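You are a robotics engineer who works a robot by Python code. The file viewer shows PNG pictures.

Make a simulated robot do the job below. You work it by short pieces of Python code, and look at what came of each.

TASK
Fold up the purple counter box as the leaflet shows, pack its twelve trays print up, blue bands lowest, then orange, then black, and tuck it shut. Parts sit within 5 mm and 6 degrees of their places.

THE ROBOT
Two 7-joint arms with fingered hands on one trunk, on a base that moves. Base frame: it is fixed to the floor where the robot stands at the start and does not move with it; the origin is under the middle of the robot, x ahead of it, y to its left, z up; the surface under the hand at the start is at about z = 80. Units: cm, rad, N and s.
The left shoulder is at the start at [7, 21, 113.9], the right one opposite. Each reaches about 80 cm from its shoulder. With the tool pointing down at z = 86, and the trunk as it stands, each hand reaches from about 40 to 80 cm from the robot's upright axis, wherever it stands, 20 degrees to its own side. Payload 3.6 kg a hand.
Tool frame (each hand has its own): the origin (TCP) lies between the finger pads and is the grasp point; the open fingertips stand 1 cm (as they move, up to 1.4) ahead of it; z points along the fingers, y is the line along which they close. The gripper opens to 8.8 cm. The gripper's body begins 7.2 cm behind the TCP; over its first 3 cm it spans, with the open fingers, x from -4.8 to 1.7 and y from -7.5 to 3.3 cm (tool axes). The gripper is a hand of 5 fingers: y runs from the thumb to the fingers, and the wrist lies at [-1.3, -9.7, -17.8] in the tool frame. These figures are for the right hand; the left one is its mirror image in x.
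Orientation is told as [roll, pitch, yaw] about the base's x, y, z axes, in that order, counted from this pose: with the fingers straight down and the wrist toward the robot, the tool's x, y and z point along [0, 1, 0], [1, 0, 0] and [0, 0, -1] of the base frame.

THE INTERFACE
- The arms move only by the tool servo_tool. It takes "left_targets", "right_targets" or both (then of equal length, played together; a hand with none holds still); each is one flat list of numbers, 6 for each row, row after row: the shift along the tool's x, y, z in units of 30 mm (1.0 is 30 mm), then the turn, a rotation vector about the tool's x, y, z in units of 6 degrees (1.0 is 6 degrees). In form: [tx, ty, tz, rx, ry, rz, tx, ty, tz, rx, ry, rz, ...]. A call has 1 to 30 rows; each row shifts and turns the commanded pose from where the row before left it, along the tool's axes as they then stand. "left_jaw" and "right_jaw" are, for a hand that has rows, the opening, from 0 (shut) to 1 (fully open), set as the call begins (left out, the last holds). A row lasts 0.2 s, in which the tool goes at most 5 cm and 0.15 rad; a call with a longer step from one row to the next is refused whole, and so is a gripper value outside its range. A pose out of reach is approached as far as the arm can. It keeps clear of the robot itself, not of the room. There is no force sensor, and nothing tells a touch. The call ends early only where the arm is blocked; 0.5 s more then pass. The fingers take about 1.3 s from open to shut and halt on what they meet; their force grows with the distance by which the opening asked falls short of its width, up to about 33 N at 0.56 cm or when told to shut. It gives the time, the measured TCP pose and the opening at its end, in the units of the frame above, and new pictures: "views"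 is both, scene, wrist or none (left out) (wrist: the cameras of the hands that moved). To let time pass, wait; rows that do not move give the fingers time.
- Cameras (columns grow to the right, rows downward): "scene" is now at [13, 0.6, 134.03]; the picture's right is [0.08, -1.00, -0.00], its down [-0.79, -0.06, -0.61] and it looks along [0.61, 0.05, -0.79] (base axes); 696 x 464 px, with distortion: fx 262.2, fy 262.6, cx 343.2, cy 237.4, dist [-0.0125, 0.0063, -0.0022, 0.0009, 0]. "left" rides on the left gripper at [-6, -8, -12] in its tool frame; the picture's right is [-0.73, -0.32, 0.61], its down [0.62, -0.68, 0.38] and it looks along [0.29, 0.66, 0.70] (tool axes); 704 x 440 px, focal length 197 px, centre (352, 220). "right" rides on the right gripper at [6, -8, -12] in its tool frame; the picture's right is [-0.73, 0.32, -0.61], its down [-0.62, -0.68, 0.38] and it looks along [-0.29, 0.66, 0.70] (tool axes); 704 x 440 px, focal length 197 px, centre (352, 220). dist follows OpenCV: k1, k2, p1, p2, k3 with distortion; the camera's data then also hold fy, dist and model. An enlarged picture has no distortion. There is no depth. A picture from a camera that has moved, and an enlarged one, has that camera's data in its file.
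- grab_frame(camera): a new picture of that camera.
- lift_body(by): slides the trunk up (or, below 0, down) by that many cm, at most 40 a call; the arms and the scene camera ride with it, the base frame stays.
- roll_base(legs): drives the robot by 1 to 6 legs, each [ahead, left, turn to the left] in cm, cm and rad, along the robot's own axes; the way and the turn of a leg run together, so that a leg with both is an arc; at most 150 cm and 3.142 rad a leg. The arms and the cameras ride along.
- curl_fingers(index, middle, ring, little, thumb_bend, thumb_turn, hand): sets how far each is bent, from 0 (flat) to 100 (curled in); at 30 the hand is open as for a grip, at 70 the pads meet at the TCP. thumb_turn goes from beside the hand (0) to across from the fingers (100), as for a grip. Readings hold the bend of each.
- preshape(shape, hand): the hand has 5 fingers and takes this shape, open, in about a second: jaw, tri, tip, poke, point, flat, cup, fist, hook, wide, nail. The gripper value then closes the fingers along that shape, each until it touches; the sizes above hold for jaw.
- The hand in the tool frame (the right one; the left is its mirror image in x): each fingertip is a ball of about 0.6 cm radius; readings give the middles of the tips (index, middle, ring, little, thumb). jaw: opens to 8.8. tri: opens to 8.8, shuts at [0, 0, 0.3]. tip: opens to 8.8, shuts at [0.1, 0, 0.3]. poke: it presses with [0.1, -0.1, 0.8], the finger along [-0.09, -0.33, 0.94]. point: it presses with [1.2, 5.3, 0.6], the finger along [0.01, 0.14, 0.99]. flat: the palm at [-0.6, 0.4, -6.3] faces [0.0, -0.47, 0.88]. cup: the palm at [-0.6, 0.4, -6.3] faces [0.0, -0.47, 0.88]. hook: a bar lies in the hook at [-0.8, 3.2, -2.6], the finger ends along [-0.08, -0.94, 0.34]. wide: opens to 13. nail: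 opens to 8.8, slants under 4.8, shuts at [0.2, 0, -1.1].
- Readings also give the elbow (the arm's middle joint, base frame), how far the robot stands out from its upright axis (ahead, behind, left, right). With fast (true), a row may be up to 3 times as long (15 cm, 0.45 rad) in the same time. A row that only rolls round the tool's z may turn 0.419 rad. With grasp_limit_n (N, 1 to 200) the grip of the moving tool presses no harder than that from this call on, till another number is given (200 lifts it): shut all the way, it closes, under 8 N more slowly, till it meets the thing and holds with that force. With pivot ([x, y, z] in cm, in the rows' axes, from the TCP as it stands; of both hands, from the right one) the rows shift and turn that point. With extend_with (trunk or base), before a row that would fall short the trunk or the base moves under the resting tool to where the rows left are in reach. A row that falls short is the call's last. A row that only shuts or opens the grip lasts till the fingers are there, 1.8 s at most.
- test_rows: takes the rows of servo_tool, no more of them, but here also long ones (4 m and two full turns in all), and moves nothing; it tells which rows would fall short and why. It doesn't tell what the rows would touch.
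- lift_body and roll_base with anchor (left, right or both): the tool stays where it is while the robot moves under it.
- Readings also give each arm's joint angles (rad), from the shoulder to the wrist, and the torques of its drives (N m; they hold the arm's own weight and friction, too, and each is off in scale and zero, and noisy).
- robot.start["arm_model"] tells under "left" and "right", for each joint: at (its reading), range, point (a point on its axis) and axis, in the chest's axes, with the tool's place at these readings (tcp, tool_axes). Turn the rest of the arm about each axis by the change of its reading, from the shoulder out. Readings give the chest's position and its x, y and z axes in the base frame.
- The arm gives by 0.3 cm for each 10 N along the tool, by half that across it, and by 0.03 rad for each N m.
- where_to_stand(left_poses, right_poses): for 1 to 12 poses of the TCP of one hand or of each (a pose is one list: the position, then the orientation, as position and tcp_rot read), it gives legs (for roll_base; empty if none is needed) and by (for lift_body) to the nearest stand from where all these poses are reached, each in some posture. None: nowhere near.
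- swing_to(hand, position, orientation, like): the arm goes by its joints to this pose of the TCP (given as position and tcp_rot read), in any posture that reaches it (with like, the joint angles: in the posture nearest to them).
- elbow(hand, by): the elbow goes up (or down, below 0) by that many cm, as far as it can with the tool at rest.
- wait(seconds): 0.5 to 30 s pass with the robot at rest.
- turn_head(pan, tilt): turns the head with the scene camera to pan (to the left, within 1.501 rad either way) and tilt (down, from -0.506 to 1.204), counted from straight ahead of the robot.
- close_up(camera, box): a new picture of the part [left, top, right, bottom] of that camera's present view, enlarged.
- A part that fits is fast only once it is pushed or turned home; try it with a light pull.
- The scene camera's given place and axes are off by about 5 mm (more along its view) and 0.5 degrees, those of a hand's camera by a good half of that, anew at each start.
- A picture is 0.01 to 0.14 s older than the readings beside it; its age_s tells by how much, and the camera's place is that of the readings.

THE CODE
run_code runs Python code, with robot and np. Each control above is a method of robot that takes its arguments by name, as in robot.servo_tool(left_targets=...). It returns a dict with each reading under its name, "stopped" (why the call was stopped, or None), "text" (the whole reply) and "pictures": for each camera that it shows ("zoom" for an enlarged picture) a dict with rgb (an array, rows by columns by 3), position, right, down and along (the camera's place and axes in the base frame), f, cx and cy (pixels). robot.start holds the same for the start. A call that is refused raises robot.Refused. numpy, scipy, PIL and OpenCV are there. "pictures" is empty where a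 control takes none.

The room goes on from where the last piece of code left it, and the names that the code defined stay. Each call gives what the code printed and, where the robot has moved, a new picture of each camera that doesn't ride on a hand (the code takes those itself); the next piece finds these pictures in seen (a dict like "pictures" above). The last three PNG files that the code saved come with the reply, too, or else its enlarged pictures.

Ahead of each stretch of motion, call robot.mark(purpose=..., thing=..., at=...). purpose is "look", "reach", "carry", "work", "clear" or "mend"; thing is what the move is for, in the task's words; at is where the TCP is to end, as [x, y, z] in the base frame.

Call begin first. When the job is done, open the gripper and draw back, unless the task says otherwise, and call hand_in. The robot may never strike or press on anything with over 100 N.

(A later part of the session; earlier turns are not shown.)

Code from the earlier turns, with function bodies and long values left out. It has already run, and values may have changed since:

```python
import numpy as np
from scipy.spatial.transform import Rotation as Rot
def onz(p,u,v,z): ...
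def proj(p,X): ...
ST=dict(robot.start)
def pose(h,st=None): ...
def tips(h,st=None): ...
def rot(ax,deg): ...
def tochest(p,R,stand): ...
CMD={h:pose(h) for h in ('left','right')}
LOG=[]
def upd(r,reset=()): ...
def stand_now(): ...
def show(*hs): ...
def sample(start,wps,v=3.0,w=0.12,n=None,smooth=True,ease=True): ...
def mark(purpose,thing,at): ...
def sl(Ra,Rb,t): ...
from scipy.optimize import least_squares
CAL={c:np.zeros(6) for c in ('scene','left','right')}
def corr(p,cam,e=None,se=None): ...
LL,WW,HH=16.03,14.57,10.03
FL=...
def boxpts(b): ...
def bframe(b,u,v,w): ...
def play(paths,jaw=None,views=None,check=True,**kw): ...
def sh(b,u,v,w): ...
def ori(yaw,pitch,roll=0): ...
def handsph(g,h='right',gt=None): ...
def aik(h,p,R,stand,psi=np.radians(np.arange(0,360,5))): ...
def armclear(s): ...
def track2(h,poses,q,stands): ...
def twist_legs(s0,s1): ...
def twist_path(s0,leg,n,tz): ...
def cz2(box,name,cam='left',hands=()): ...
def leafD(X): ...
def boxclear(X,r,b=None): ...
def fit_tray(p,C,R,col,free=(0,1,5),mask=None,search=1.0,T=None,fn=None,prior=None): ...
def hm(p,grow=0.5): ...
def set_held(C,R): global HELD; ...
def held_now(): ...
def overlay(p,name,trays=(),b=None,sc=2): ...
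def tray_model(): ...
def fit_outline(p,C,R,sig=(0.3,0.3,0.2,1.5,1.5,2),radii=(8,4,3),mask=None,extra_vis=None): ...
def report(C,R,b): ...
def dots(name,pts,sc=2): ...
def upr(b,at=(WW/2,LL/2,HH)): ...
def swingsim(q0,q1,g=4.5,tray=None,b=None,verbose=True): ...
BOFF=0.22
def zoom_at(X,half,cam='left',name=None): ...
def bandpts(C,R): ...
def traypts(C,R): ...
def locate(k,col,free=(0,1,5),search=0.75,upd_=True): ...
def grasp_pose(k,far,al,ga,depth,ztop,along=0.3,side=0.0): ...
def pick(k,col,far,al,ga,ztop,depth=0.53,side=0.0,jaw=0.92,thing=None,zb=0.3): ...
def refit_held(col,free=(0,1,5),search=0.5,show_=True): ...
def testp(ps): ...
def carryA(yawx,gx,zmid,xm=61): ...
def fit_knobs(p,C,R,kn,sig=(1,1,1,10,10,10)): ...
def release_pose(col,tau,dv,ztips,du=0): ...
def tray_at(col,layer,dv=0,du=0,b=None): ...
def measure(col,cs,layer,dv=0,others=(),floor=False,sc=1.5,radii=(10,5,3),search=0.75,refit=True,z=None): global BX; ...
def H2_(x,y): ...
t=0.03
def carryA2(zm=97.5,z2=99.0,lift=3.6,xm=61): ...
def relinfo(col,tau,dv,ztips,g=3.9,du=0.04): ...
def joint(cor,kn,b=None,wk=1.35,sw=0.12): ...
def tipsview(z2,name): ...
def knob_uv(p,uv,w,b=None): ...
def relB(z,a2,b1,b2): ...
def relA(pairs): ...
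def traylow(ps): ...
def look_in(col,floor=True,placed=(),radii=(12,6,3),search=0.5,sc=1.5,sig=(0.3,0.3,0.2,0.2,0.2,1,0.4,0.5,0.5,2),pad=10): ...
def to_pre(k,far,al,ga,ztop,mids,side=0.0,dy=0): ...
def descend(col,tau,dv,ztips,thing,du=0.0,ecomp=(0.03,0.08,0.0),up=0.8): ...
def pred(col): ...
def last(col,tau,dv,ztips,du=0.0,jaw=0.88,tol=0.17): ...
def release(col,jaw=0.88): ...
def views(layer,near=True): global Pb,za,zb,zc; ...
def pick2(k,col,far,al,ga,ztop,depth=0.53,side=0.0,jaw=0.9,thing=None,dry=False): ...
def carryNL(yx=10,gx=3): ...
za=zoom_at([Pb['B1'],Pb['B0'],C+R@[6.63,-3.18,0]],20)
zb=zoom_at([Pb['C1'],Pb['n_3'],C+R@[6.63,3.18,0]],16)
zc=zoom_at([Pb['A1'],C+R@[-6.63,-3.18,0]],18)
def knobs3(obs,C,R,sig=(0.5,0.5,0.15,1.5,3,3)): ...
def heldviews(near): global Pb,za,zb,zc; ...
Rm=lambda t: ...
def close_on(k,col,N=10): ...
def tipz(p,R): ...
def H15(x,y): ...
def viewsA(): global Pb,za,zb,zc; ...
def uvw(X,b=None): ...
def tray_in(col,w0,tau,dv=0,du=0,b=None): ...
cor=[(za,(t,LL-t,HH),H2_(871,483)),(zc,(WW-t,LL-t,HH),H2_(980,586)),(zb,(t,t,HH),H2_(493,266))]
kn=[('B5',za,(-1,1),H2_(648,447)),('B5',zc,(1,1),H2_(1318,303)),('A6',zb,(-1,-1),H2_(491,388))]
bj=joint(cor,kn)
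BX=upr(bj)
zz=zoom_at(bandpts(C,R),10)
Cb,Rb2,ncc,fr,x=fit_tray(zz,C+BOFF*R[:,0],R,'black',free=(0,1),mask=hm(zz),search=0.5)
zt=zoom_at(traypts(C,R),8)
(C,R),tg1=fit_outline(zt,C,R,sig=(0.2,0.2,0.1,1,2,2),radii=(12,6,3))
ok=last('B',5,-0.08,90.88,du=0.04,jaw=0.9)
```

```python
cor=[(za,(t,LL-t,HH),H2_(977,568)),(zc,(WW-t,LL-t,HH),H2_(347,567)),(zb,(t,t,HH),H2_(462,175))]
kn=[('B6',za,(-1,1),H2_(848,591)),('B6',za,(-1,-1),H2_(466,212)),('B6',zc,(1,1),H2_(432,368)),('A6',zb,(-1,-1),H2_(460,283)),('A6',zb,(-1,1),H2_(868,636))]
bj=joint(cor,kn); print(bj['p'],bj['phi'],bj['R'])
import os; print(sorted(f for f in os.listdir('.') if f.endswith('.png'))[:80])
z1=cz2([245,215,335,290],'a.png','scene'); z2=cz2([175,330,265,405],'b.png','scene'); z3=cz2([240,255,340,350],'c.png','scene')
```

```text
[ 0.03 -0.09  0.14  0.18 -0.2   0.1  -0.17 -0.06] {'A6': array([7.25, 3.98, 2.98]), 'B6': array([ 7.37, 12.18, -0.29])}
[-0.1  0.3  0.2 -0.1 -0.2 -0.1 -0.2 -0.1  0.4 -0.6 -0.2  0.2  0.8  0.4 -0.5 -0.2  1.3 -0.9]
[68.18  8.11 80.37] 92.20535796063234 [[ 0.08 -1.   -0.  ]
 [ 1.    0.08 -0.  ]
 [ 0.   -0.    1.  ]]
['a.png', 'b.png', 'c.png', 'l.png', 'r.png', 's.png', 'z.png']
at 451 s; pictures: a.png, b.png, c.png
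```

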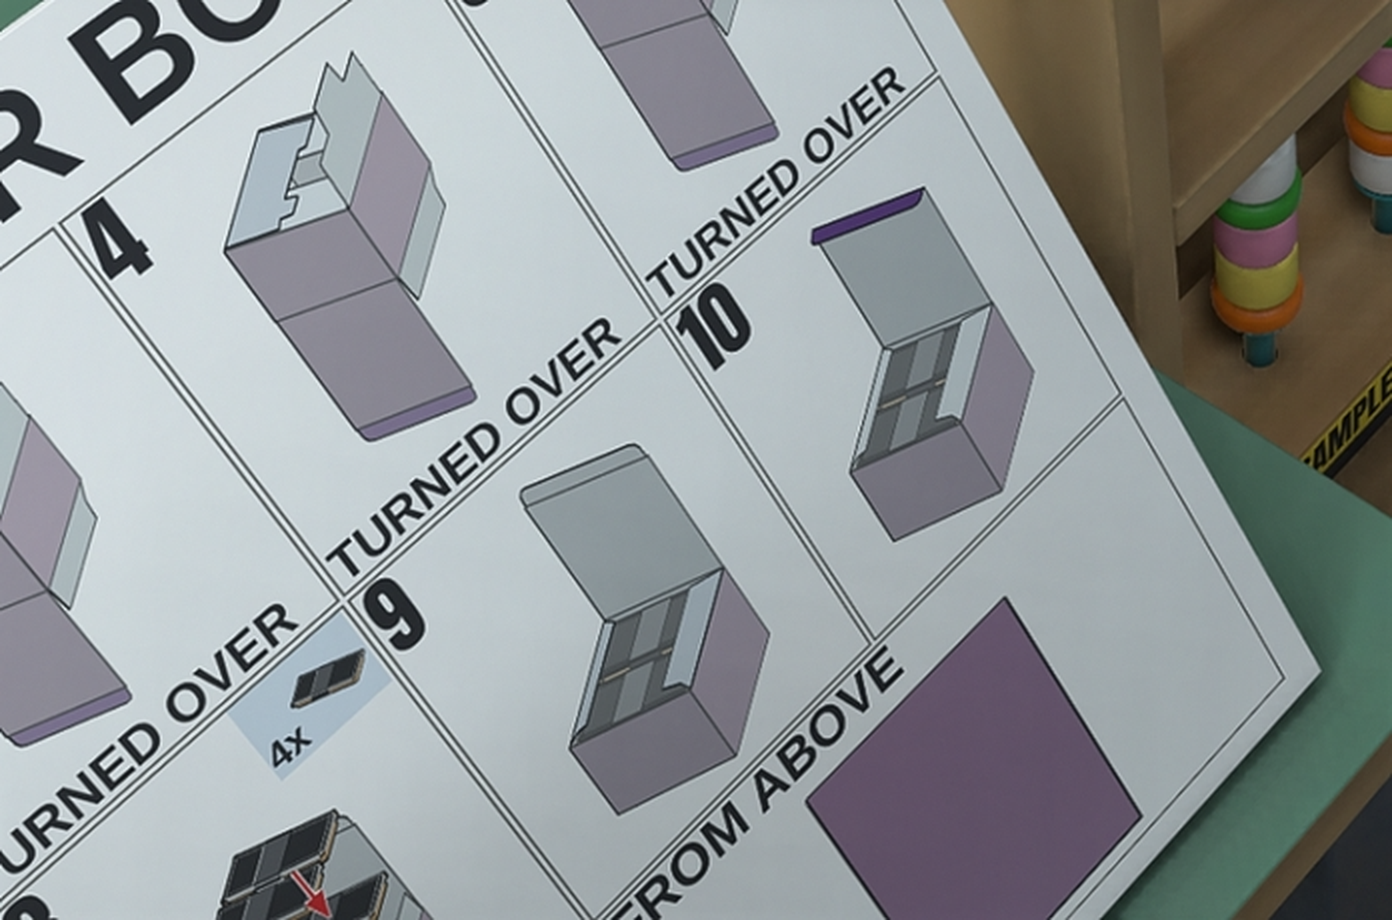

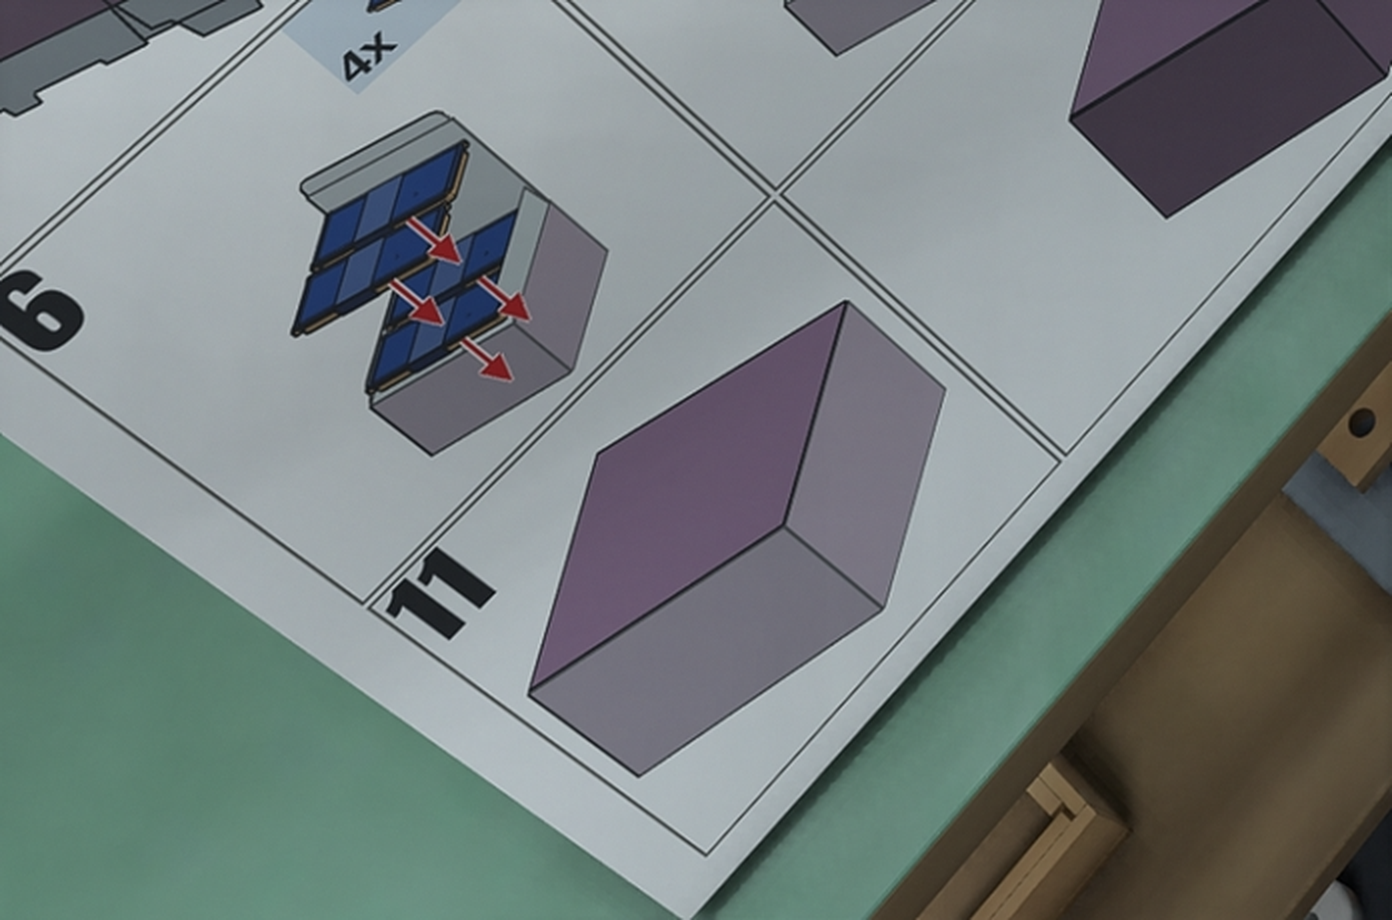

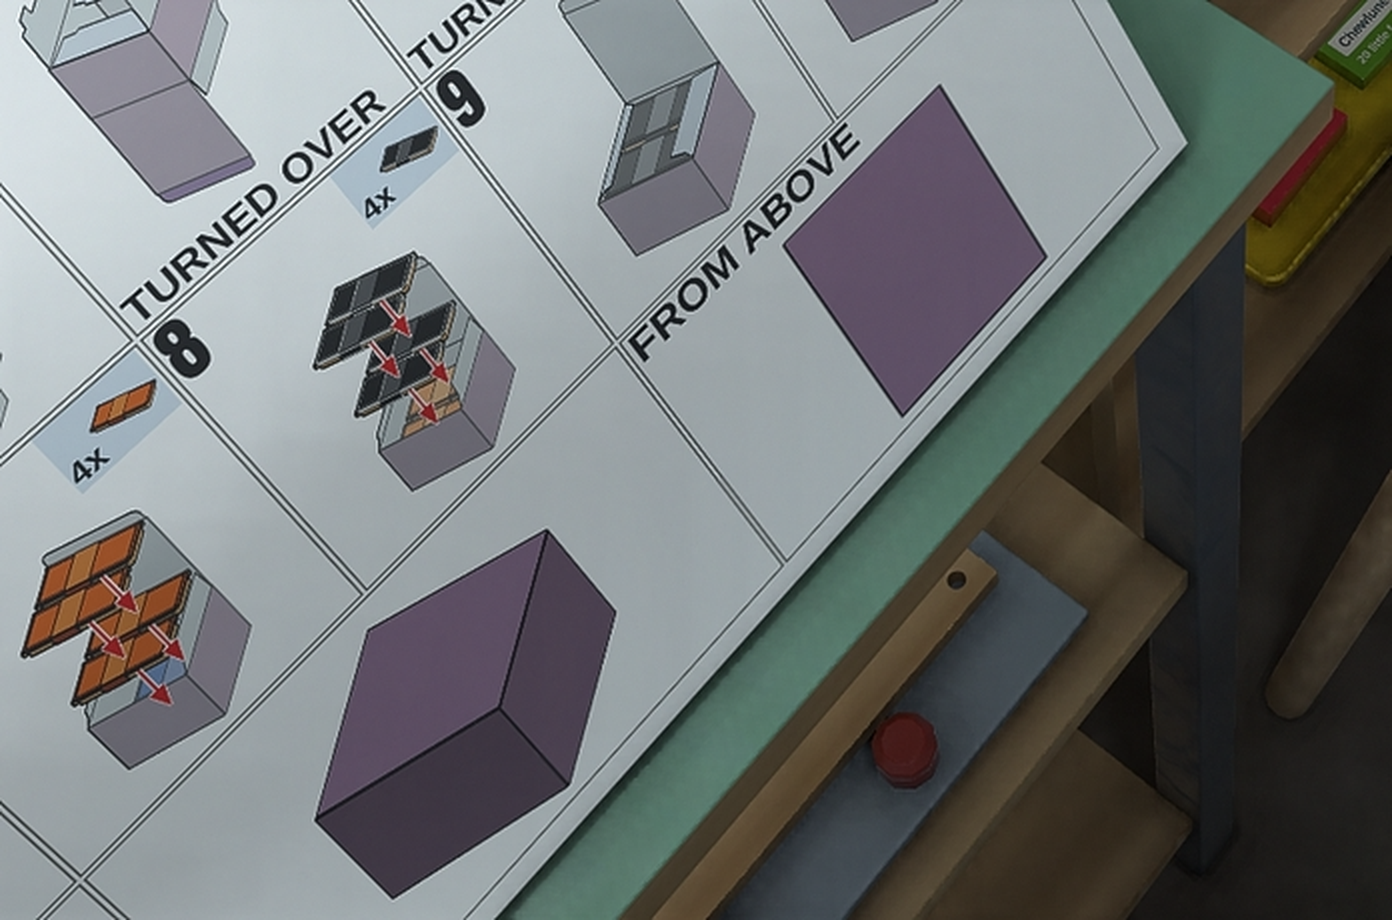

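```python
BX=upr(bj); BX['l']=-41
print(FL)
```

```text
{'N': ('B', 'C', 0, [(0.2, 0), (0.45, 6.2), (1.83, 6.06), (2.04, 7.43), (4.53, 7.43), (4.72, 5.84), (11.27, 5.85), (11.5, 6.62), (15.44, 6.61), (15.83, 0)]), 'T': ('D', 'A', 0, [(0.2, 0), (0.4, 6.05), (4.4, 6.03), (4.99, 9.15), (11.03, 9.15), (11.6, 6.03), (15.63, 6.05), (15.83, 0)]), 'F': ('C', 'D', 0, [(0.34, 0), (0.85, 5.0), (2.71, 5.22), (2.83, 5.76), (12.52, 5.78), (14.23, 0)]), 'K': ('A', 'B', 0, [(0.34, 0), (2.05, 5.78), (11.74, 5.76), (11.86, 5.22), (13.72, 5.0), (14.23, 0)]), 'w': ('D', 'A', 1, [(0.27, 0), (1.63, 1.54), (2.0, 3.95), (15.2, 3.95), (15.8, 0)]), 'n': ('B', 'C', 1, [(0.23, 0), (0.8, 1.4), (14.0, 1.4), (14.46, 0.6), (15.76, 0)]), 'l': ('A', 'B', 1, [(0.1, 0), (0.1, 16.03), (14.47, 16.03), (14.47, 0)])}
at 451 s; pictures: none, as the robot has not moved
```

```python
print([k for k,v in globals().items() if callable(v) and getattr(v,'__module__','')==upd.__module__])
print({k:v for k,v in ST.items() if k not in ('pictures','text')})
```

```text
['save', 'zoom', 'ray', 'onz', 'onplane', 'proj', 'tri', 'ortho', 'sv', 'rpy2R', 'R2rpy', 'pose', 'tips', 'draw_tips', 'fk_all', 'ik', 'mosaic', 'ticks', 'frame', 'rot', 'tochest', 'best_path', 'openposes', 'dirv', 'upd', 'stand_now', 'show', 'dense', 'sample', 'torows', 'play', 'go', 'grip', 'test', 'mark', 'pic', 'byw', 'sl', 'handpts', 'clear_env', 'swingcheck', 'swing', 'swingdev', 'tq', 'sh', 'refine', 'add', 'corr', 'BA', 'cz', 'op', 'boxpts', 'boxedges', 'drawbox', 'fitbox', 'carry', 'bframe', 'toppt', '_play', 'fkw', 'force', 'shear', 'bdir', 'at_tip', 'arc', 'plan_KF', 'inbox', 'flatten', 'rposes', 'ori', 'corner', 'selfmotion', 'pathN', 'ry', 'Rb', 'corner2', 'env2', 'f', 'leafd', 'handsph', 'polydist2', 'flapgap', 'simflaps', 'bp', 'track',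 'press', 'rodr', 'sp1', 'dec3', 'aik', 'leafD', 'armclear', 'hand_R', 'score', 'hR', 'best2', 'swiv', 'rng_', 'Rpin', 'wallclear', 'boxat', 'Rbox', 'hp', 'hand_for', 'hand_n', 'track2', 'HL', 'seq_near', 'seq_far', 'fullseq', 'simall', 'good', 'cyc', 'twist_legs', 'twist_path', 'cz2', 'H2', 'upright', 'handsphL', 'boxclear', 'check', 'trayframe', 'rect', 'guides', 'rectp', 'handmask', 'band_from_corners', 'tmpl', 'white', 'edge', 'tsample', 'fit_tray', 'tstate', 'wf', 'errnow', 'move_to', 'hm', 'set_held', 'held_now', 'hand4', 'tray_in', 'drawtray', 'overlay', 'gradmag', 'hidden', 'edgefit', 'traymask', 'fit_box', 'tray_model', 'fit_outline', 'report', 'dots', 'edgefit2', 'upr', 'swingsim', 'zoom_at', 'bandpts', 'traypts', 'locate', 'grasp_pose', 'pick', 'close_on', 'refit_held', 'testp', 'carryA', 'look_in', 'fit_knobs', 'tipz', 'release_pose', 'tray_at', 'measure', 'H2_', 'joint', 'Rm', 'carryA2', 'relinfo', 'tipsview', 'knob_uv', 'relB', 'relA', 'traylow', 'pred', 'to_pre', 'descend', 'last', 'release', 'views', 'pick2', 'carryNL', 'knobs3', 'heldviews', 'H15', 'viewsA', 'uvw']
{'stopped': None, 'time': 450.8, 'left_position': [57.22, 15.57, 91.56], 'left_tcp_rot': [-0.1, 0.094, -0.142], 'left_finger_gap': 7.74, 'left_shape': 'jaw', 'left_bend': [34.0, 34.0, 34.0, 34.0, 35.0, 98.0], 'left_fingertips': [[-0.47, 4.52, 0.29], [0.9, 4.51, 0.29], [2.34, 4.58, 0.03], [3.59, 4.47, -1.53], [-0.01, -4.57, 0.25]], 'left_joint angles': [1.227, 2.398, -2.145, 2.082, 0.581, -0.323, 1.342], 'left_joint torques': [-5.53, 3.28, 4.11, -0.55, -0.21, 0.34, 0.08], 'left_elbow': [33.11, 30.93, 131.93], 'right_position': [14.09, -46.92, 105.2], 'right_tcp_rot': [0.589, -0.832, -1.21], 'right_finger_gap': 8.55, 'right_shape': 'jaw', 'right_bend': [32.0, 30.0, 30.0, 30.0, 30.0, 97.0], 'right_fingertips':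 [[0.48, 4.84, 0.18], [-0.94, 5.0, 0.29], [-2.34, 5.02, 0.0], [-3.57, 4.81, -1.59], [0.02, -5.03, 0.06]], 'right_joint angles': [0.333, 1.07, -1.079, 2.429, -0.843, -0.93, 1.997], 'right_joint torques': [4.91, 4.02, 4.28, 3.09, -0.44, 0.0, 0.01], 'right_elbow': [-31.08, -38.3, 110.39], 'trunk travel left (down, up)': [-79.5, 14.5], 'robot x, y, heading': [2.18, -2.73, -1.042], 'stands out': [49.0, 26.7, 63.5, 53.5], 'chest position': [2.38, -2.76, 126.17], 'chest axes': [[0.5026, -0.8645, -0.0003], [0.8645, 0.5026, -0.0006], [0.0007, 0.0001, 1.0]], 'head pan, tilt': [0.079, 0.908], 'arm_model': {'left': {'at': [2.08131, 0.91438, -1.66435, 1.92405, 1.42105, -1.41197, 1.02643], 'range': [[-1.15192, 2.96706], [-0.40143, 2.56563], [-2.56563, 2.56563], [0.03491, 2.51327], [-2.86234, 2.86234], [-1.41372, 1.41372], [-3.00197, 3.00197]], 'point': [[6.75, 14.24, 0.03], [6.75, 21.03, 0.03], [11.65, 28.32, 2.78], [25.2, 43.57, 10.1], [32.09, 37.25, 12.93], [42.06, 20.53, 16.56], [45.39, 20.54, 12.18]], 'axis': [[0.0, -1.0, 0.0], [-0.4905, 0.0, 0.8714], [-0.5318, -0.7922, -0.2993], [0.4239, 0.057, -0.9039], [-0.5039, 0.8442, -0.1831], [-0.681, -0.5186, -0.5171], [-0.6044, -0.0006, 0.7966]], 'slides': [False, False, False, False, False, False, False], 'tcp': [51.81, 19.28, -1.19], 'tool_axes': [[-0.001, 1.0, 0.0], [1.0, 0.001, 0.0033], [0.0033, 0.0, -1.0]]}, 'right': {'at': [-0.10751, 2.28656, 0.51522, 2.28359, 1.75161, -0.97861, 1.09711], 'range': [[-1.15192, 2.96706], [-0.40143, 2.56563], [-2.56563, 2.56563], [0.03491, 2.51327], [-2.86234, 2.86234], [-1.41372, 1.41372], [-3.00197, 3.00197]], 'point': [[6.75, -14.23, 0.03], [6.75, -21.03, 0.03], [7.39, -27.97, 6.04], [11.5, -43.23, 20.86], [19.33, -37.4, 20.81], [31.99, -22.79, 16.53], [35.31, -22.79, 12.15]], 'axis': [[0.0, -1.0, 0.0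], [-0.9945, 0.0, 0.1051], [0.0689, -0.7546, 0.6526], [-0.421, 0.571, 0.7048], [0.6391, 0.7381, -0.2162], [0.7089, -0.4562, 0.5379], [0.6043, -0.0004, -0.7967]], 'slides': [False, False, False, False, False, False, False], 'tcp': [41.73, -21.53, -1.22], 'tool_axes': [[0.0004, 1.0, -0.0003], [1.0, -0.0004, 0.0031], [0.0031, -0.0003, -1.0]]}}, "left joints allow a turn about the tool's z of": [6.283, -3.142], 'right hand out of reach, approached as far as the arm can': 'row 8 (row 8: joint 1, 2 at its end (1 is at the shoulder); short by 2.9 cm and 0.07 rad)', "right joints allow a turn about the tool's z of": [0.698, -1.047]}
at 451 s; pictures: none, as the robot has not moved
```

```python
BT=dict(BX,p=np.array([68.2,8.15,80.1]))     # box in the arm's own (true-height) frame
YB=np.degrees(np.arctan2(-BT['R'][0,0],BT['R'][1,0])); print(YB)
def lidpt(b,l,t_,u,d,s=16.03,off=0.0):
    a=np.radians(l); a2=np.radians(l+t_); return bframe(b,u,s*np.sin(a)+d*np.sin(a2)-off*np.cos(a2),HH+s*np.cos(a)+d*np.cos(a2)+off*np.sin(a2))
PL=[(sh(BT,WW+1.1,1.8,7.5),ori(YB,5,-15)),(sh(BT,WW-0.4,4,10.9),ori(YB,5,0)),(lidpt(BT,-41,41,7.3,1.3),ori(YB,0,0)),(lidpt(BT,-35,90,7.3,1.3),ori(YB,55,0)),(sh(BT,11,12,11.2),ori(YB,0,-20)),(sh(BT,9,14,12),ori(YB,25,0))]
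PR=[(sh(BT,-1.1,14.3,7.5),ori(YB,15,12)),(sh(BT,2.4,11,10.9),ori(YB,15,0)),(sh(BT,5,16.8,11),ori(YB,40,10)),(sh(BT,6,14,12),ori(YB,25,0))]
def bestm(h,p,R,st):
    s=aik(h,p,R,st)
    if s is None: return -1,None
    c=armclear(s); sc=np.minimum(s['m'],(c-2)/10); sc=np.minimum(sc,(59.5-s['d'])/10); i=sc.argmax(); return sc[i],s['q'][i]
out=[]
for x in (-6,-2,2):
  for y in (12,16,20,24,28):
    for hd in (0,-12,-24,-36):
      for tz in (114,120,126):
        st=(x,y,np.radians(hd),tz); m=[bestm('left',*P,st)[0] for P in PL]+[bestm('right',*P,st)[0] for P in PR]; out.append((min(m),x,y,hd,tz,np.round(m,2)))
out.sort(key=lambda a:-a[0])
for o_ in out[:14]: print(o_)
```

```text
-4.385948921892699
(np.float64(0.2409964456925054), 2, 16, -24, 126, array([0.85, 0.47, 0.4 , 0.7 , 0.49, 0.27, 0.24, 0.32, 0.47, 0.26]))
(np.float64(0.2054673071986186), 2, 20, -24, 126, array([0.79, 0.45, 0.27, 0.69, 0.52, 0.21, 0.24, 0.4 , 0.55, 0.33]))
(np.float64(0.19121888089695033), 2, 28, -36, 126, array([0.67, 0.34, 0.38, 0.61, 0.45, 0.19, 0.24, 0.35, 0.58, 0.39]))
(np.float64(0.18869498391727918), 2, 12, -24, 126, array([0.92, 0.52, 0.5 , 0.73, 0.47, 0.31, 0.24, 0.21, 0.37, 0.19]))
(np.float64(0.18217735233017862), 2, 24, -36, 126, array([0.73, 0.38, 0.47, 0.6 , 0.42, 0.18, 0.24, 0.26, 0.49, 0.3 ]))
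(np.float64(0.16557763943600806), 2, 20, -36, 126, array([0.79, 0.4 , 0.49, 0.62, 0.38, 0.23, 0.24, 0.17, 0.39, 0.2 ]))
(np.float64(0.12672611613958368), -2, 12, -24, 120, array([0.88, 0.53, 0.13, 0.66, 0.52, 0.13, 0.24, 0.15, 0.33, 0.13]))
(np.float64(0.12294039528019737), 2, 24, -24, 126, array([0.74, 0.41, 0.12, 0.63, 0.53, 0.18, 0.24, 0.48, 0.6 , 0.39]))
(np.float64(0.1155603996308106), -2, 24, -36, 126, array([0.81, 0.46, 0.17, 0.73, 0.56, 0.2 , 0.24, 0.12, 0.39, 0.19]))
(np.float64(0.10501913768728871), -2, 12, -24, 126, array([0.97, 0.59, 0.11, 0.83, 0.62, 0.35, 0.24, 0.11, 0.3 , 0.11]))
(np.float64(0.08691473420552427), -2, 12, -24, 114, array([0.76, 0.47, 0.09, 0.53, 0.45, 0.16, 0.24, 0.17, 0.24, 0.13]))
(np.float64(0.07704003178603927), 2, 12, -12, 126, array([0.9 , 0.55, 0.08, 0.73, 0.62, 0.3 , 0.24, 0.32, 0.39, 0.25]))
(np.float64(0.07089955248938717), 2, 12, -12, 120, array([0.82, 0.5 , 0.09, 0.64, 0.52, 0.07, 0.22, 0.32, 0.16, 0.14]))
(np.float64(0.061054114333038534), 2, 12, -24, 120, array([0.8 , 0.47, 0.49, 0.54, 0.36, 0.06, 0.24, 0.23, 0.28, 0.14]))
at 451 s; pictures: none, as the robot has not moved
```

```python
def hs(h,g):
    Sp,Nm=handsph(g,h); i=Nm.index('cam'); Sp[i]=[6.4*(1 if h=='right' else -1),-8.9,-12.9,2.3]; return Sp,Nm
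def chk(h,ps,g=0.6,b=None,q=None,st=None,thr=3.0,quiet=False):
    b=b or BT; gs=g if np.ndim(g) else [g]*len(ps); o=track2(h,ps,ST[h+'_joint angles'] if q is None else q,st or stand_now()); res={}
    for j,(p,R) in enumerate(ps):
        Sp,Nm=hs(h,gs[j]); X=p+Sp[:,:3]@R.T; r=Sp[:,3]; c=boxclear(X,r,b[j] if isinstance(b,list) else b); d=leafD(X)-r; c['leaf']=(d.min(),d.argmin()); d=X[:,2]-r-80.5; c['table']=(d.min(),d.argmin())
        for k,(v,i) in c.items():
            if k not in res or v<res[k][0]: res[k]=(round(float(v),2),Nm[i],j)
    if not quiet: print(h,len(ps),{k:v for k,v in res.items() if v[0]<thr},'arm: m %.2f clr %.1f err %.1f'%(min(x['m'] for x in o),min(x['c'] for x in o),max(x['err'] for x in o)),o[-1]['q'].round(2),o[-1]['E'].round(0))
    return o
def hh(pl,pr,gl=0.6,gr=0.6):
    A,Na=hs('left',gl); B,Nb=hs('right',gr); best=(99,)
    for j,((p,R),(p2,R2)) in enumerate(zip(pl,pr)):
        D=np.linalg.norm((p+A[:,:3]@R.T)[:,None]-(p2+B[:,:3]@R2.T)[None],axis=2)-A[:,3,None]-B[None,:,3]; i,k=np.unravel_index(D.argmin(),D.shape)
        if D.min()<best[0]: best=(round(float(D.min()),1),Na[i],Nb[k],j)
    return best
S1=(1.5,17.0,np.radians(-24),126.0); s0=stand_now(); leg=twist_legs(s0,S1); print(leg); path=twist_path(s0,leg,13,126.0); print(np.round([s[:2] for s in path],1).tolist())
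p,R=CMD['left']; PLup=(np.array([60.5,16.5,98.0]),ori(YB-8,0,-8))
psU=sample(CMD['left'],[(p+[0,0,2.5],R),PLup],v=3); o=chk('left',psU,4.5); o=chk('left',[PLup]*12,2.0,q=o[-1]['q'],st=path); qL=o[-1]['q']
pr,Rr=pose('right'); pc,Rc_=tochest(pr,Rr,s0); psR=[(rot([0,0,1],np.degrees(s[2]))@pc+[s[0],s[1],s[3]],rot([0,0,1],np.degrees(s[2]))@Rc_) for s in path]
o=chk('right',psR,5.0,st=path,thr=12); qR=o[-1]['q']; print(psR[-1][0].round(1),psR[-1][1].round(2))
Lpre=(sh(BT,WW+2.2,1.9,7.8),ori(YB,5,-15)); Rpre=(sh(BT,-2.2,14.2,7.8),ori(YB,15,10))
pl=sample(PLup,[(np.array([64.5,24.0,96.5]),sl(PLup[1],Lpre[1],0.7)),(Lpre[0]+[-0.3,0.5,3.5],Lpre[1]),Lpre],n=12); chk('left',pl,np.maximum(4.5-np.arange(12)*0.8,0.6),q=qL,st=S1)
pr=sample(psR[-1],[(np.array([39,-1,101.]),sl(psR[-1][1],Rpre[1],0.45)),(np.array([46,5.0,93.5]),sl(psR[-1][1],Rpre[1],0.9)),Rpre],n=12); chk('right',pr,np.maximum(5-np.arange(12)*0.8,0.6),q=qR,st=S1,thr=8); print(hh(pl,pr))
```

```text
[-14.07  14.36   0.62]
[[2.8, -1.1], [3.1, 0.5], [3.3, 2.2], [3.5, 3.8], [3.5, 5.5], [3.5, 7.2], [3.4, 8.9], [3.2, 10.5], [2.9, 12.2], [2.5, 13.8], [2.0, 15.4], [1.5, 17.0]]
left 4 {'Fw': (2.46, 'th', 0)} arm: m 0.12 clr 18.8 err 0.0 [ 0.97  2.43 -1.94  2.05  0.71 -0.08  1.31] [ 34.  29. 137.]
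left 12 {} arm: m 0.19 clr 22.2 err 0.0 [ 1.23  1.04 -1.5   1.93  0.74 -1.07  1.35] [ 42.  49. 120.]
right 12 {'leaf': (8.8, 'mid', 11)} arm: m 0.09 clr 18.5 err 0.0 [ 0.34  1.07 -1.08  2.42 -0.84 -0.93  2.  ] [ -5. -31. 110.]
[ 36.8 -12.  105. ] [[ 0.12  0.56  0.82]
 [ 0.92 -0.37  0.12]
 [ 0.37  0.74 -0.56]]
left 12 {'N': (1.02, 'idx', 11), 'Kw': (1.25, 'idx+', 11), 'n': (1.28, 'idx+', 11), 'l': (1.41, 'idx+', 11)} arm: m 0.36 clr 23.0 err 0.0 [ 1.    1.09 -1.51  1.57  0.52 -0.58  1.5 ] [ 40.  51. 117.]
right 12 {'T': (1.08, 'idx', 11), 'Fw': (1.59, 'idx', 10), 'w': (1.21, 'idx+', 11), 'leaf': (2.32, 'lit+', 6), 'table': (6.43, 'th', 11)} arm: m 0.06 clr 4.2 err 0.0 [ 0.78  0.18 -1.35  1.49  0.07 -0.91  1.19] [ 18. -16. 105.]
(14.6, 'cam', 'cam', 11)
at 451 s; pictures: none, as the robot has not moved
```

```python
zb_=cz2([200,340,420,463],'a.png','scene')
print([ (st['time'],st['robot x, y, heading']) for c,p,st in LOG[10:16]])
```

```text
[(193.9, [-16.6, 21.31, -0.008]), (201.5, [-16.6, 21.31, -0.008]), (203.4, [-4.72, 20.69, -0.007]), (213.8, [-4.72, 20.69, -0.007]), (227.4, [2.18, -2.73, -1.042]), (227.4, [2.18, -2.73, -1.042])]
at 451 s; pictures: a.png
```

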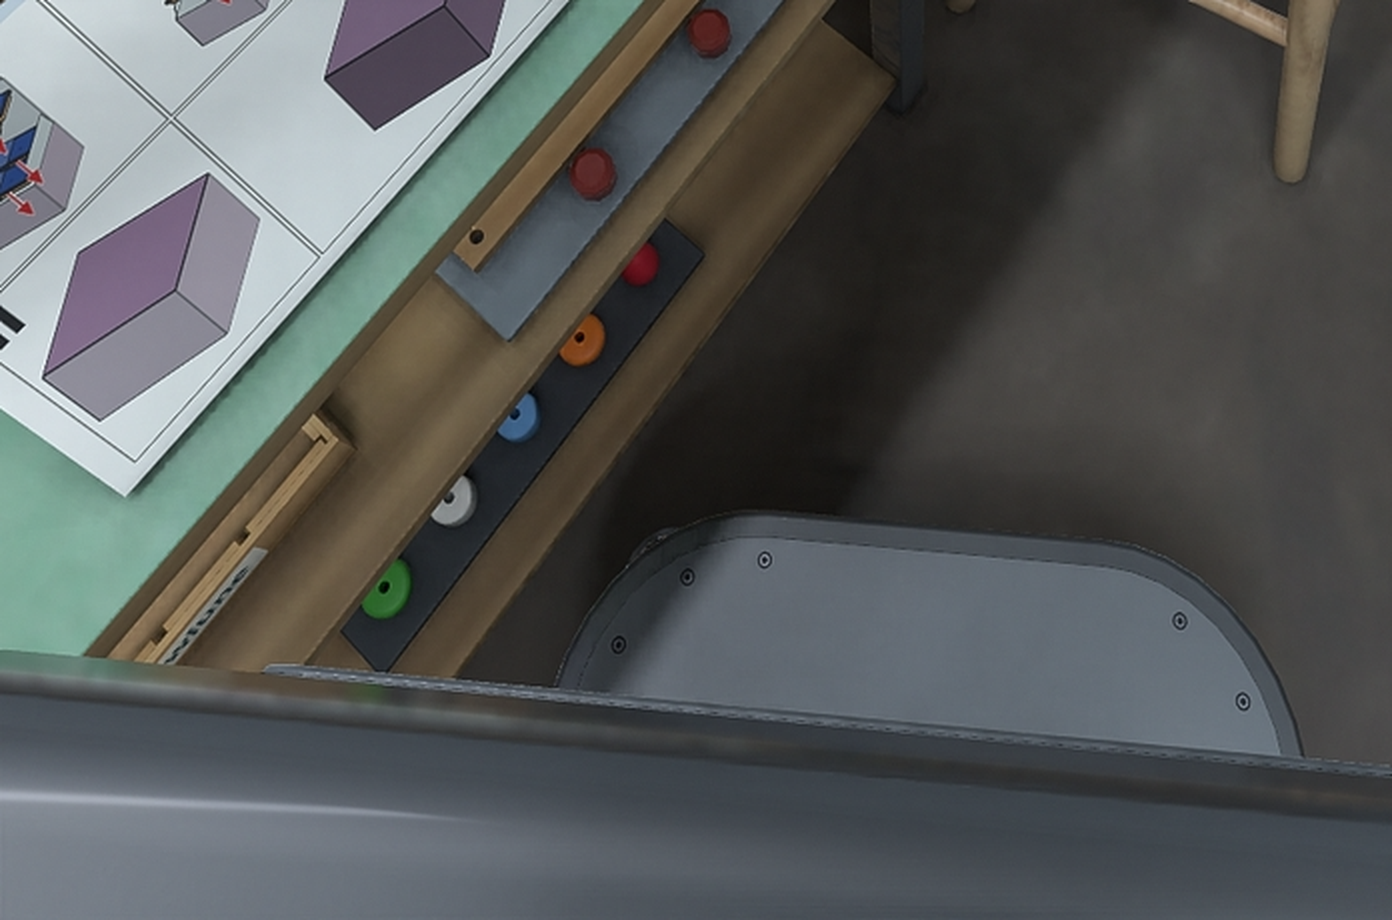

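```python
outl=[(557,680),(575,630),(605,588),(640,548),(668,529),(720,513),(780,511),(950,527),(1130,543),(1200,578),(1260,650),(1300,745)]
bx_,by_,hd_=ST['robot x, y, heading']; Zr=rot([0,0,1],np.degrees(hd_))
for zz_ in (10,15,20,25,30):
    X=np.array([np.ravel(onz(zb_,*H2_(*uv),zz_)) for uv in outl]); Y=(X-[bx_,by_,0])@Zr; print(zz_,Y[:,:2].round(1).tolist(),'max r',np.linalg.norm(Y[:,:2],axis=1).max().round(1),'max x',X[:,0].max().round(1))
print('leg',np.ravel(onz(zb_,*H2_(905,112),0)).round(1),np.ravel(onz(zb_,*H2_(922,97),0)).round(1))
for zz_ in (5,10,15,20): print(zz_,[np.ravel(onz(zb_,*H2_(*uv),zz_)).round(1) for uv in ((893,80),(460,675))])
```

```text
10 [[12.8, 24.7], [15.5, 24.1], [18.0, 22.5], [20.3, 20.5], [21.6, 18.7], [22.7, 15.3], [23.1, 11.1], [23.0, -0.7], [22.9, -13.2], [21.2, -17.9], [17.5, -21.7], [12.7, -24.0]] max r 28.9 max x 30.8
15 [[12.8, 23.9], [15.4, 23.2], [17.8, 21.7], [20.1, 19.8], [21.2, 18.1], [22.3, 14.7], [22.7, 10.7], [22.6, -0.7], [22.5, -12.6], [20.9, -17.2], [17.3, -20.9], [12.7, -23.1]] max r 28.2 max x 30.0
20 [[12.8, 23.0], [15.3, 22.4], [17.6, 20.9], [19.8, 19.0], [20.9, 17.4], [22.0, 14.2], [22.3, 10.4], [22.2, -0.6], [22.1, -12.1], [20.6, -16.5], [17.2, -20.0], [12.7, -22.1]] max r 27.5 max x 29.2
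25 [[12.8, 22.1], [15.2, 21.5], [17.4, 20.1], [19.5, 18.3], [20.6, 16.8], [21.6, 13.7], [22.0, 10.0], [21.8, -0.5], [21.8, -11.6], [20.3, -15.8], [17.0, -19.2], [12.7, -21.2]] max r 26.8 max x 28.4
30 [[12.8, 21.3], [15.1, 20.7], [17.2, 19.3], [19.2, 17.6], [20.2, 16.1], [21.2, 13.2], [21.6, 9.6], [21.4, -0.5], [21.4, -11.1], [19.9, -15.1], [16.8, -18.4], [12.7, -20.3]] max r 26.1 max x 27.7
leg [ 32.8 -46.3   0. ] [ 32.3 -48.1   0. ]
5 [array([ 34.3, -46.7,   5. ]), array([36.5,  2.7,  5. ])]
10 [array([ 33.4, -45.5,  10. ]), array([35.5,  2.1, 10. ])]
15 [array([ 32.5, -44.3,  15. ]), array([34.5,  1.5, 15. ])]
20 [array([ 31.6, -43.1,  20. ]), array([33.6,  1. , 20. ])]
at 451 s; pictures: none, as the robot has not moved
```

```python
S1=(1.2,17.0,np.radians(-24),126.0); Sm=(0.3,7.2,np.radians(-42),126.0); s0=tuple(ST['robot x, y, heading'])+(126.0,)
l1,l2=twist_legs(s0,Sm),twist_legs(Sm,S1); print(l1,l2,np.round([s[:2] for s in twist_path(s0,l1,5,126)+twist_path(Sm,l2,5,126)],1).tolist())
mark('clear','black tray',PLup[0]); play({'left':psU},jaw={'left':0.0}); show('left')
mark('reach','purple counter box',PLup[0])
r=upd(robot.roll_base(legs=[[float(x) for x in l1],[float(x) for x in l2]],anchor='left'),reset=('left','right')); print(r['text'][:200]); print(ST['robot x, y, heading'],ST['chest position']); show('left'); show('right')
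r=upd(robot.turn_head(pan=0.40,tilt=0.80))
```

```text
[-8.92  4.83  0.31] [-4.6   8.75  0.31] [[2.0, -0.2], [1.6, 2.3], [1.1, 4.8], [0.3, 7.2], [0.8, 9.6], [1.1, 12.1], [1.3, 14.5], [1.2, 17.0]]
left p [60.52 16.23 97.9 ] z [-0.03 -0.14 -0.99] y [ 0.98 -0.21 -0.  ] err [ 0.02 -0.27 -0.1 ] 0.3deg gap 4.3 q [ 0.96  2.44 -1.94  2.05  0.71 -0.08  1.31]
time: 459.1
left_position: [60.58, 17.45, 97.97]
left_tcp_rot: [-0.139, 0.001, -0.197]
left_finger_gap: 0.0
left_shape: jaw
left_bend: [71.0, 71.0, 71.0, 71.0, 70.0, 100.0]
left_fingertips: [[-0.49, 0
[1.07, 17.34, -0.404] [1.83, 17.04, 125.89]
left p [60.58 17.45 97.97] z [-0.03 -0.14 -0.99] y [ 0.98 -0.2  -0.  ] err [0. 0. 0.] 0.0deg gap 0.0 q [ 1.16  1.05 -1.41  1.95  0.73 -1.11  1.32]
right p [ 37.38 -11.39 105.14] z [ 0.82  0.14 -0.56] y [ 0.57 -0.37  0.74] err [0. 0. 0.] 0.0deg gap 8.55 q [ 0.34  1.07 -1.08  2.44 -0.84 -0.94  1.99]
at 461 s; pictures: scene
```

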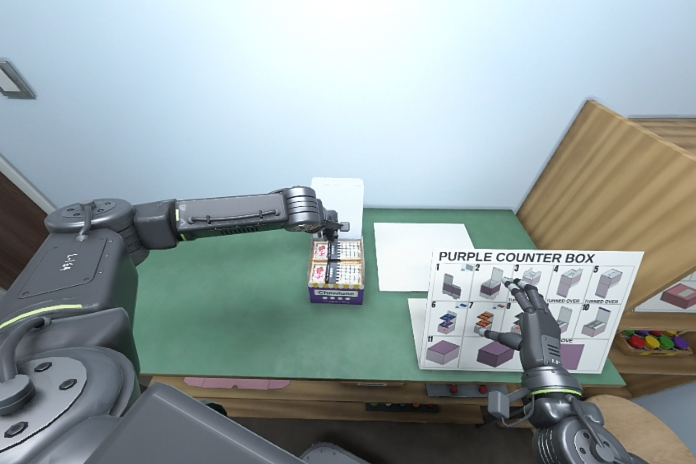

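```python
print(CAL)
zs=zoom_at([boxpts(BX)[k] for k in ('A1','B1','C0','D0','C1','D1')],6,cam='scene'); overlay(zs,'a.png',[],BX,sc=2)
zl=zoom_at([boxpts(BX)[k] for k in ('A1','B1','C1','D1')],14); overlay(zl,'b.png',[],BX,sc=2)
zr=corr(robot.grab_frame(camera='right')['pictures']['right'],'right'); overlay(zr,'c.png',[],None,sc=2)
```

```text
{'scene': array([-0.32,  0.35,  0.07, -0.  ,  0.  ,  0.01]), 'left': array([ 0.09, -0.06,  0.39,  0.  , -0.  ,  0.  ]), 'right': array([-0.07, -0.02,  0.3 , -0.  ,  0.01, -0.  ])}
at 462 s; pictures: a.png, b.png, c.png
```

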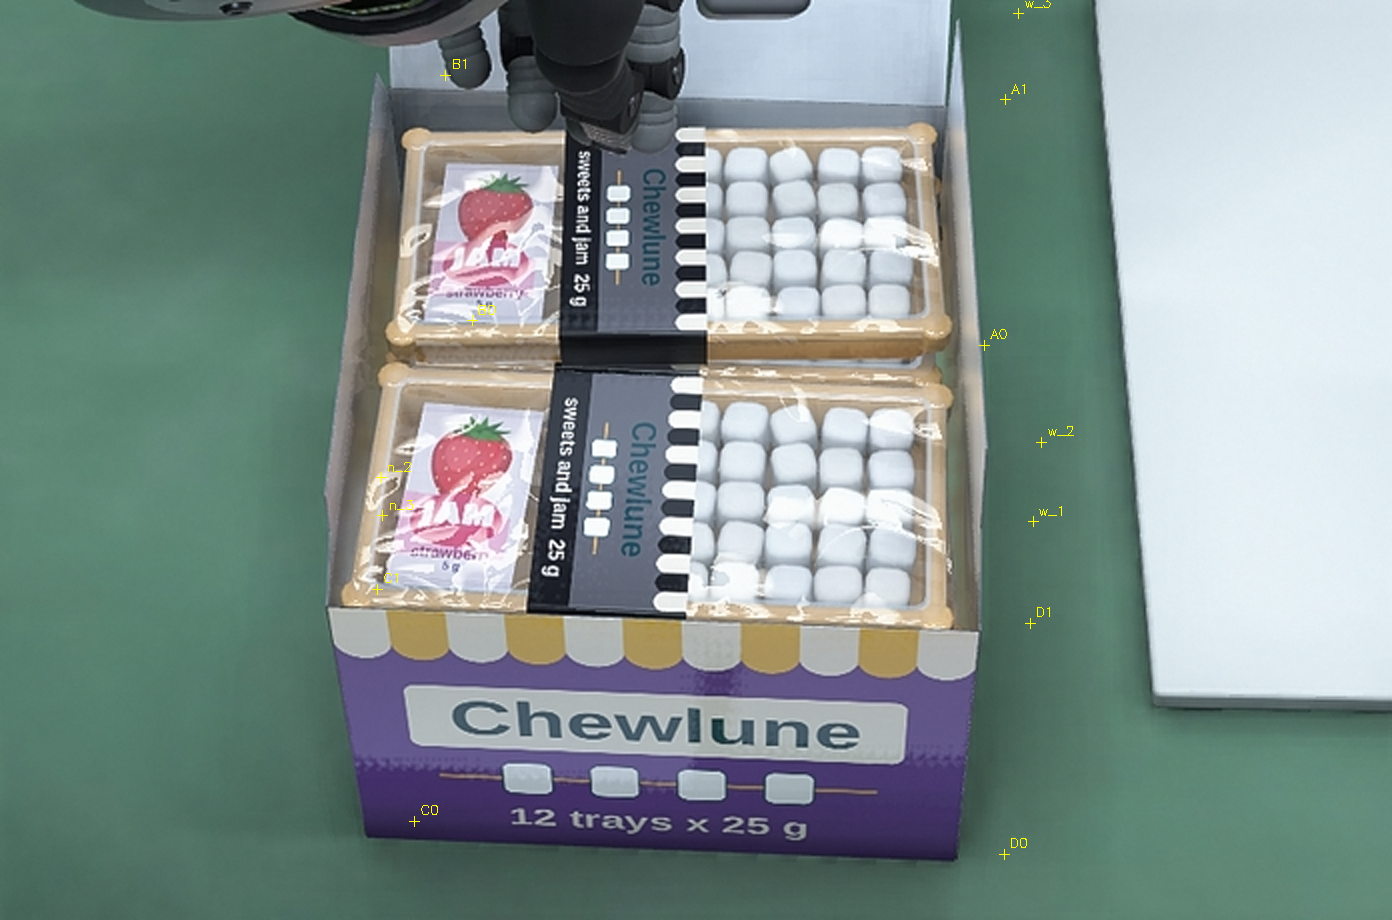

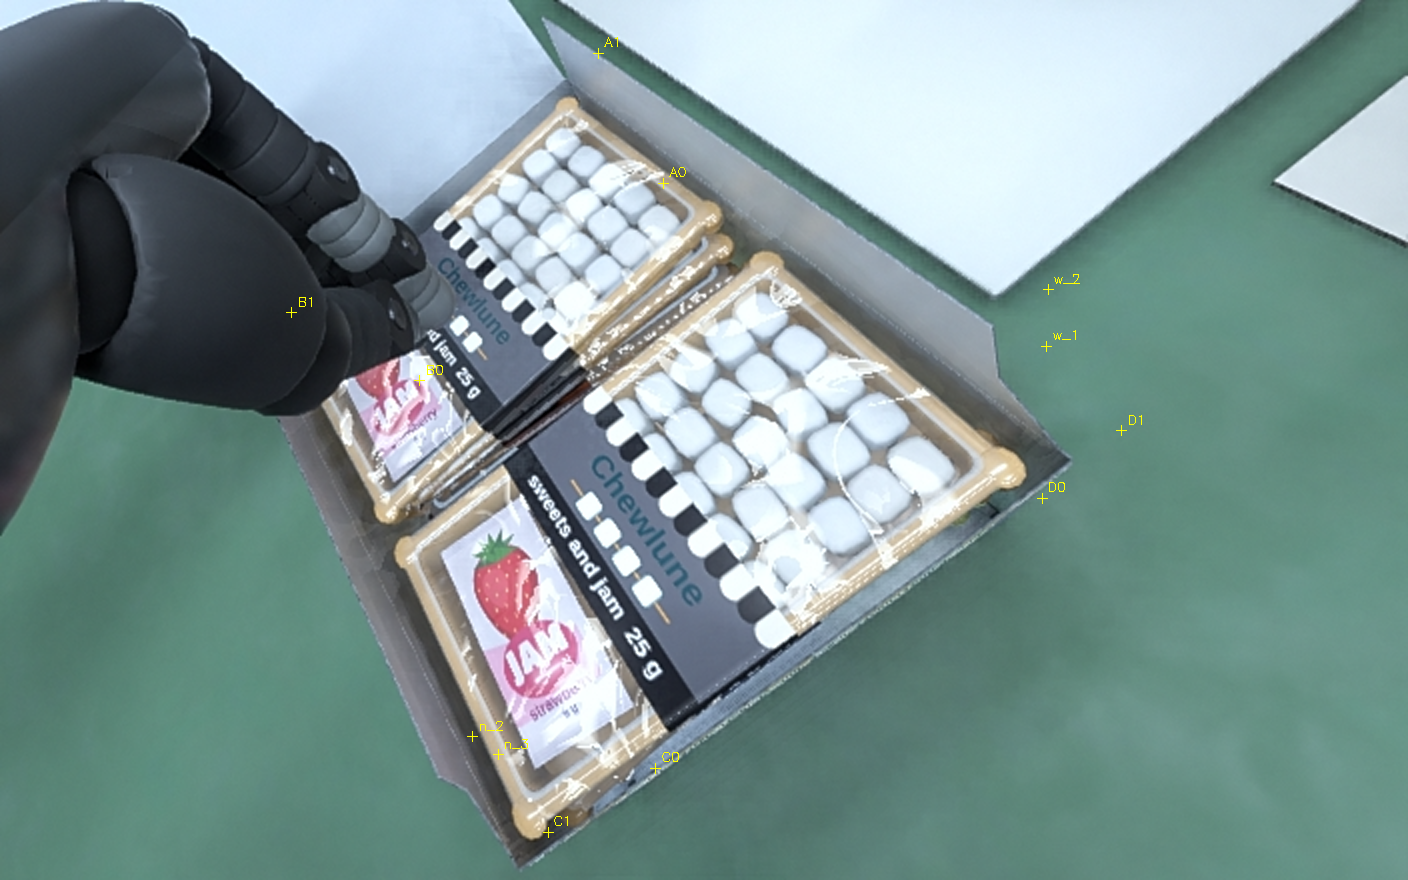

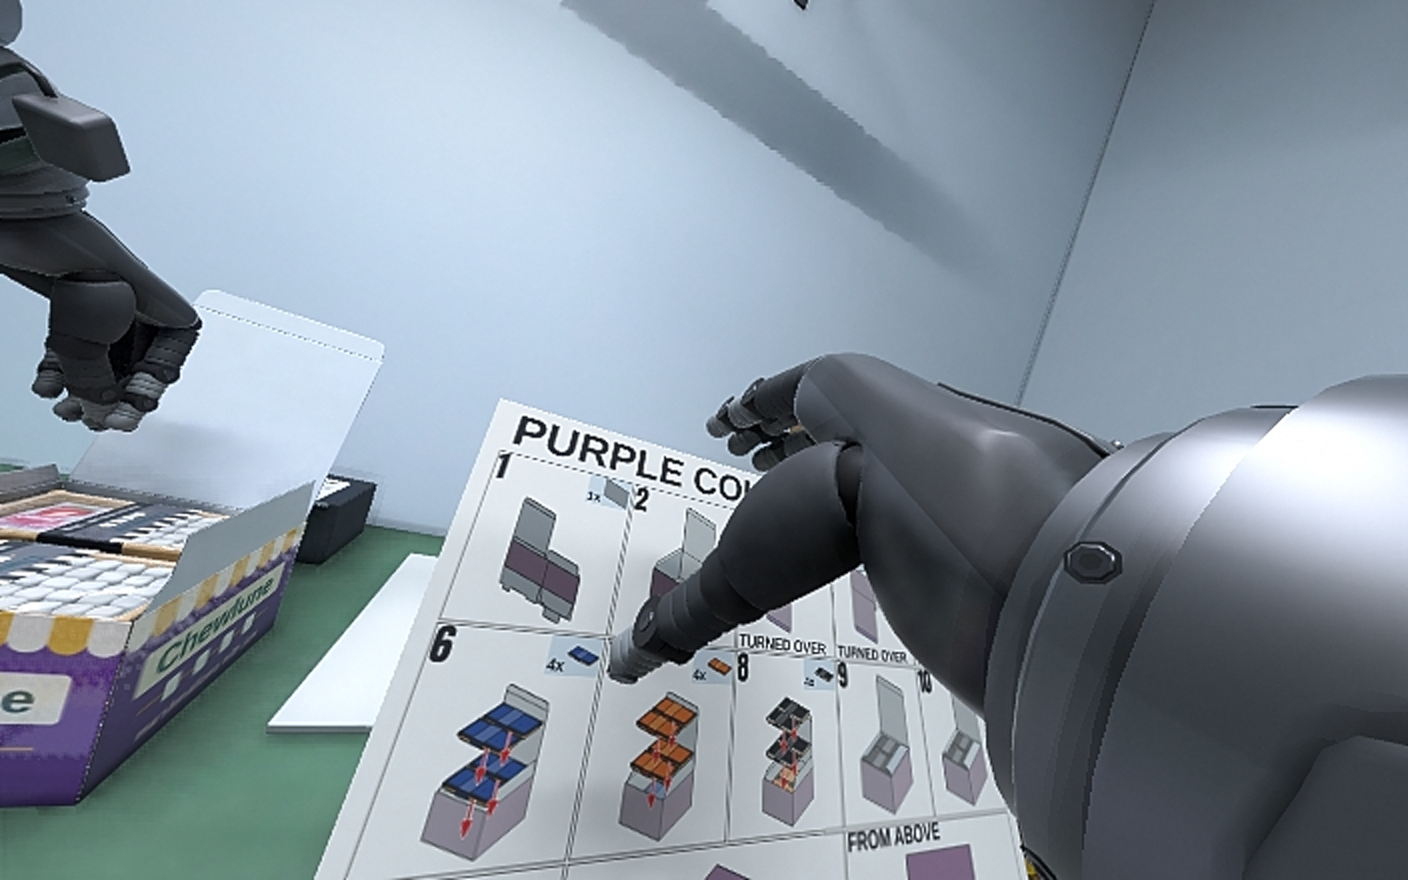

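```python
def D2(d): return {k:H2_(*v) for k,v in d.items()}
def fb(b,obs,free=('phi',),sz=0.3,st=0.2,sphi=3,lab=''):
    c0=bframe(b,WW/2,LL/2,HH/2)
    def mk(x):
        Q=Rot.from_rotvec(np.radians(x[3:6])).as_matrix(); c=dict(b,p=c0+x[:3]+Q@(b['p']-c0),R=Q@b['R'])
        for i,k in enumerate(free): c[k]=b[k]+x[6+i]
        return c
    def res(x):
        P=boxpts(mk(x)); return np.r_[np.concatenate([(proj(p,P[k])[0]-uv)/0.8 for p,d in obs for k,uv in d.items()]),x/np.r_[3,3,sz,st,st,5,[sphi if k=='phi' else 100 for k in free]]]
    s=least_squares(res,np.zeros(6+len(free)),loss='soft_l1'); c=mk(s.x); P=boxpts(c); sd=np.sqrt(np.diag(np.linalg.inv(s.jac.T@s.jac)))
    print(lab,'A0',c['p'].round(2),'yaw %.2f'%np.degrees(np.arctan2(-c['R'][0,0],c['R'][1,0])),'tilt',s.x[3:5].round(2),{k:'%.2f+-%.2f'%(c[k],sd[6+i]) for i,k in enumerate(free)},[(k,round(float(np.linalg.norm(proj(p,P[k])[0]-uv)),1)) for p,d in obs for k,uv in d.items()]); return c
bs=fb(BX,[(zs,D2(dict(B1=(388,88),A1=(949,108),C1=(329,606),D1=(979,630),C0=(366,836),D0=(957,859))))],sz=1,st=0.5,lab='scene')
bl=fb(BX,[(zl,D2(dict(A1=(567,82),D1=(1070,460),C1=(521,867),w_2=(994,323),w_1=(1000,377),n_2=(437,777))))],free=('phi','w','n'),lab='left')
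br=fb(bl,[(zr,D2(dict(D1=(131,621),D0=(76,802),l_1=(383,359),l_2=(194,307),w_2=(190,529),w_3=(315,481))))],free=('l',),lab='right')
print((tips('left')).round(2)); print([np.round(proj(zs,X)[0]*2) for X in tips('left')])
```

```text
scene A0 [68.21  9.59 80.07] yaw -3.15 tilt [ 0.34 -0.09] {'phi': '92.27+-0.24'} [('B1', 0.5), ('A1', 0.6), ('C1', 0.7), ('D1', 0.5), ('C0', 0.6), ('D0', 0.5)]
left A0 [68.31  9.5  80.18] yaw -3.27 tilt [-0.    0.02] {'phi': '92.55+-0.25', 'w': '-2.34+-0.69', 'n': '-8.95+-2.46'} [('A1', 0.1), ('D1', 0.4), ('C1', 0.5), ('w_2', 0.5), ('w_1', 1.4), ('n_2', 0.4)]
right A0 [68.45  9.42 80.18] yaw -3.93 tilt [-0.02  0.  ] {'l': '-22.43+-1.87'} [('D1', 1.2), ('D0', 0.1), ('l_1', 2.0), ('l_2', 0.3), ('w_2', 1.8), ('w_3', 1.0)]
[[60.44 17.05 97.81]
 [61.09 18.29 97.46]
 [61.23 19.69 97.69]
 [61.67 21.01 98.45]
 [60.67 17.77 97.82]]
[array([646., 124.]), array([592., 114.]), array([530., 103.]), array([470.,  66.]), array([614., 116.])]
at 462 s; pictures: none, as the robot has not moved
```

```python
print(ST['left_fingertips'],ST['left_bend'])
BT=upr(dict(bl,phi=92.3,w=-1,n=-2,l=-25)); BT['p'][2]=80.12; BT['p'][1]+=0.03
P=boxpts(BT); z1=zoom_at([P['l_1'],P['l_2'],P['t_2'],P['A1'],P['B1']],8,cam='scene'); overlay(z1,'a.png',[],BT,sc=2)
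z2=zoom_at([P['l_1'],P['l_2'],P['t_2'],P['A1'],P['B1']],10,cam='right'); overlay(z2,'b.png',[],BT,sc=2)
```

```text
[[-0.39, -0.06, 0.22], [0.99, 0.34, 0.38], [2.34, 0.2, -0.04], [3.6, 0.37, -0.99], [0.35, 0.03, 0.1]] [71.0, 70.0, 71.0, 71.0, 70.0, 100.0]
at 462 s; pictures: a.png, b.png
```

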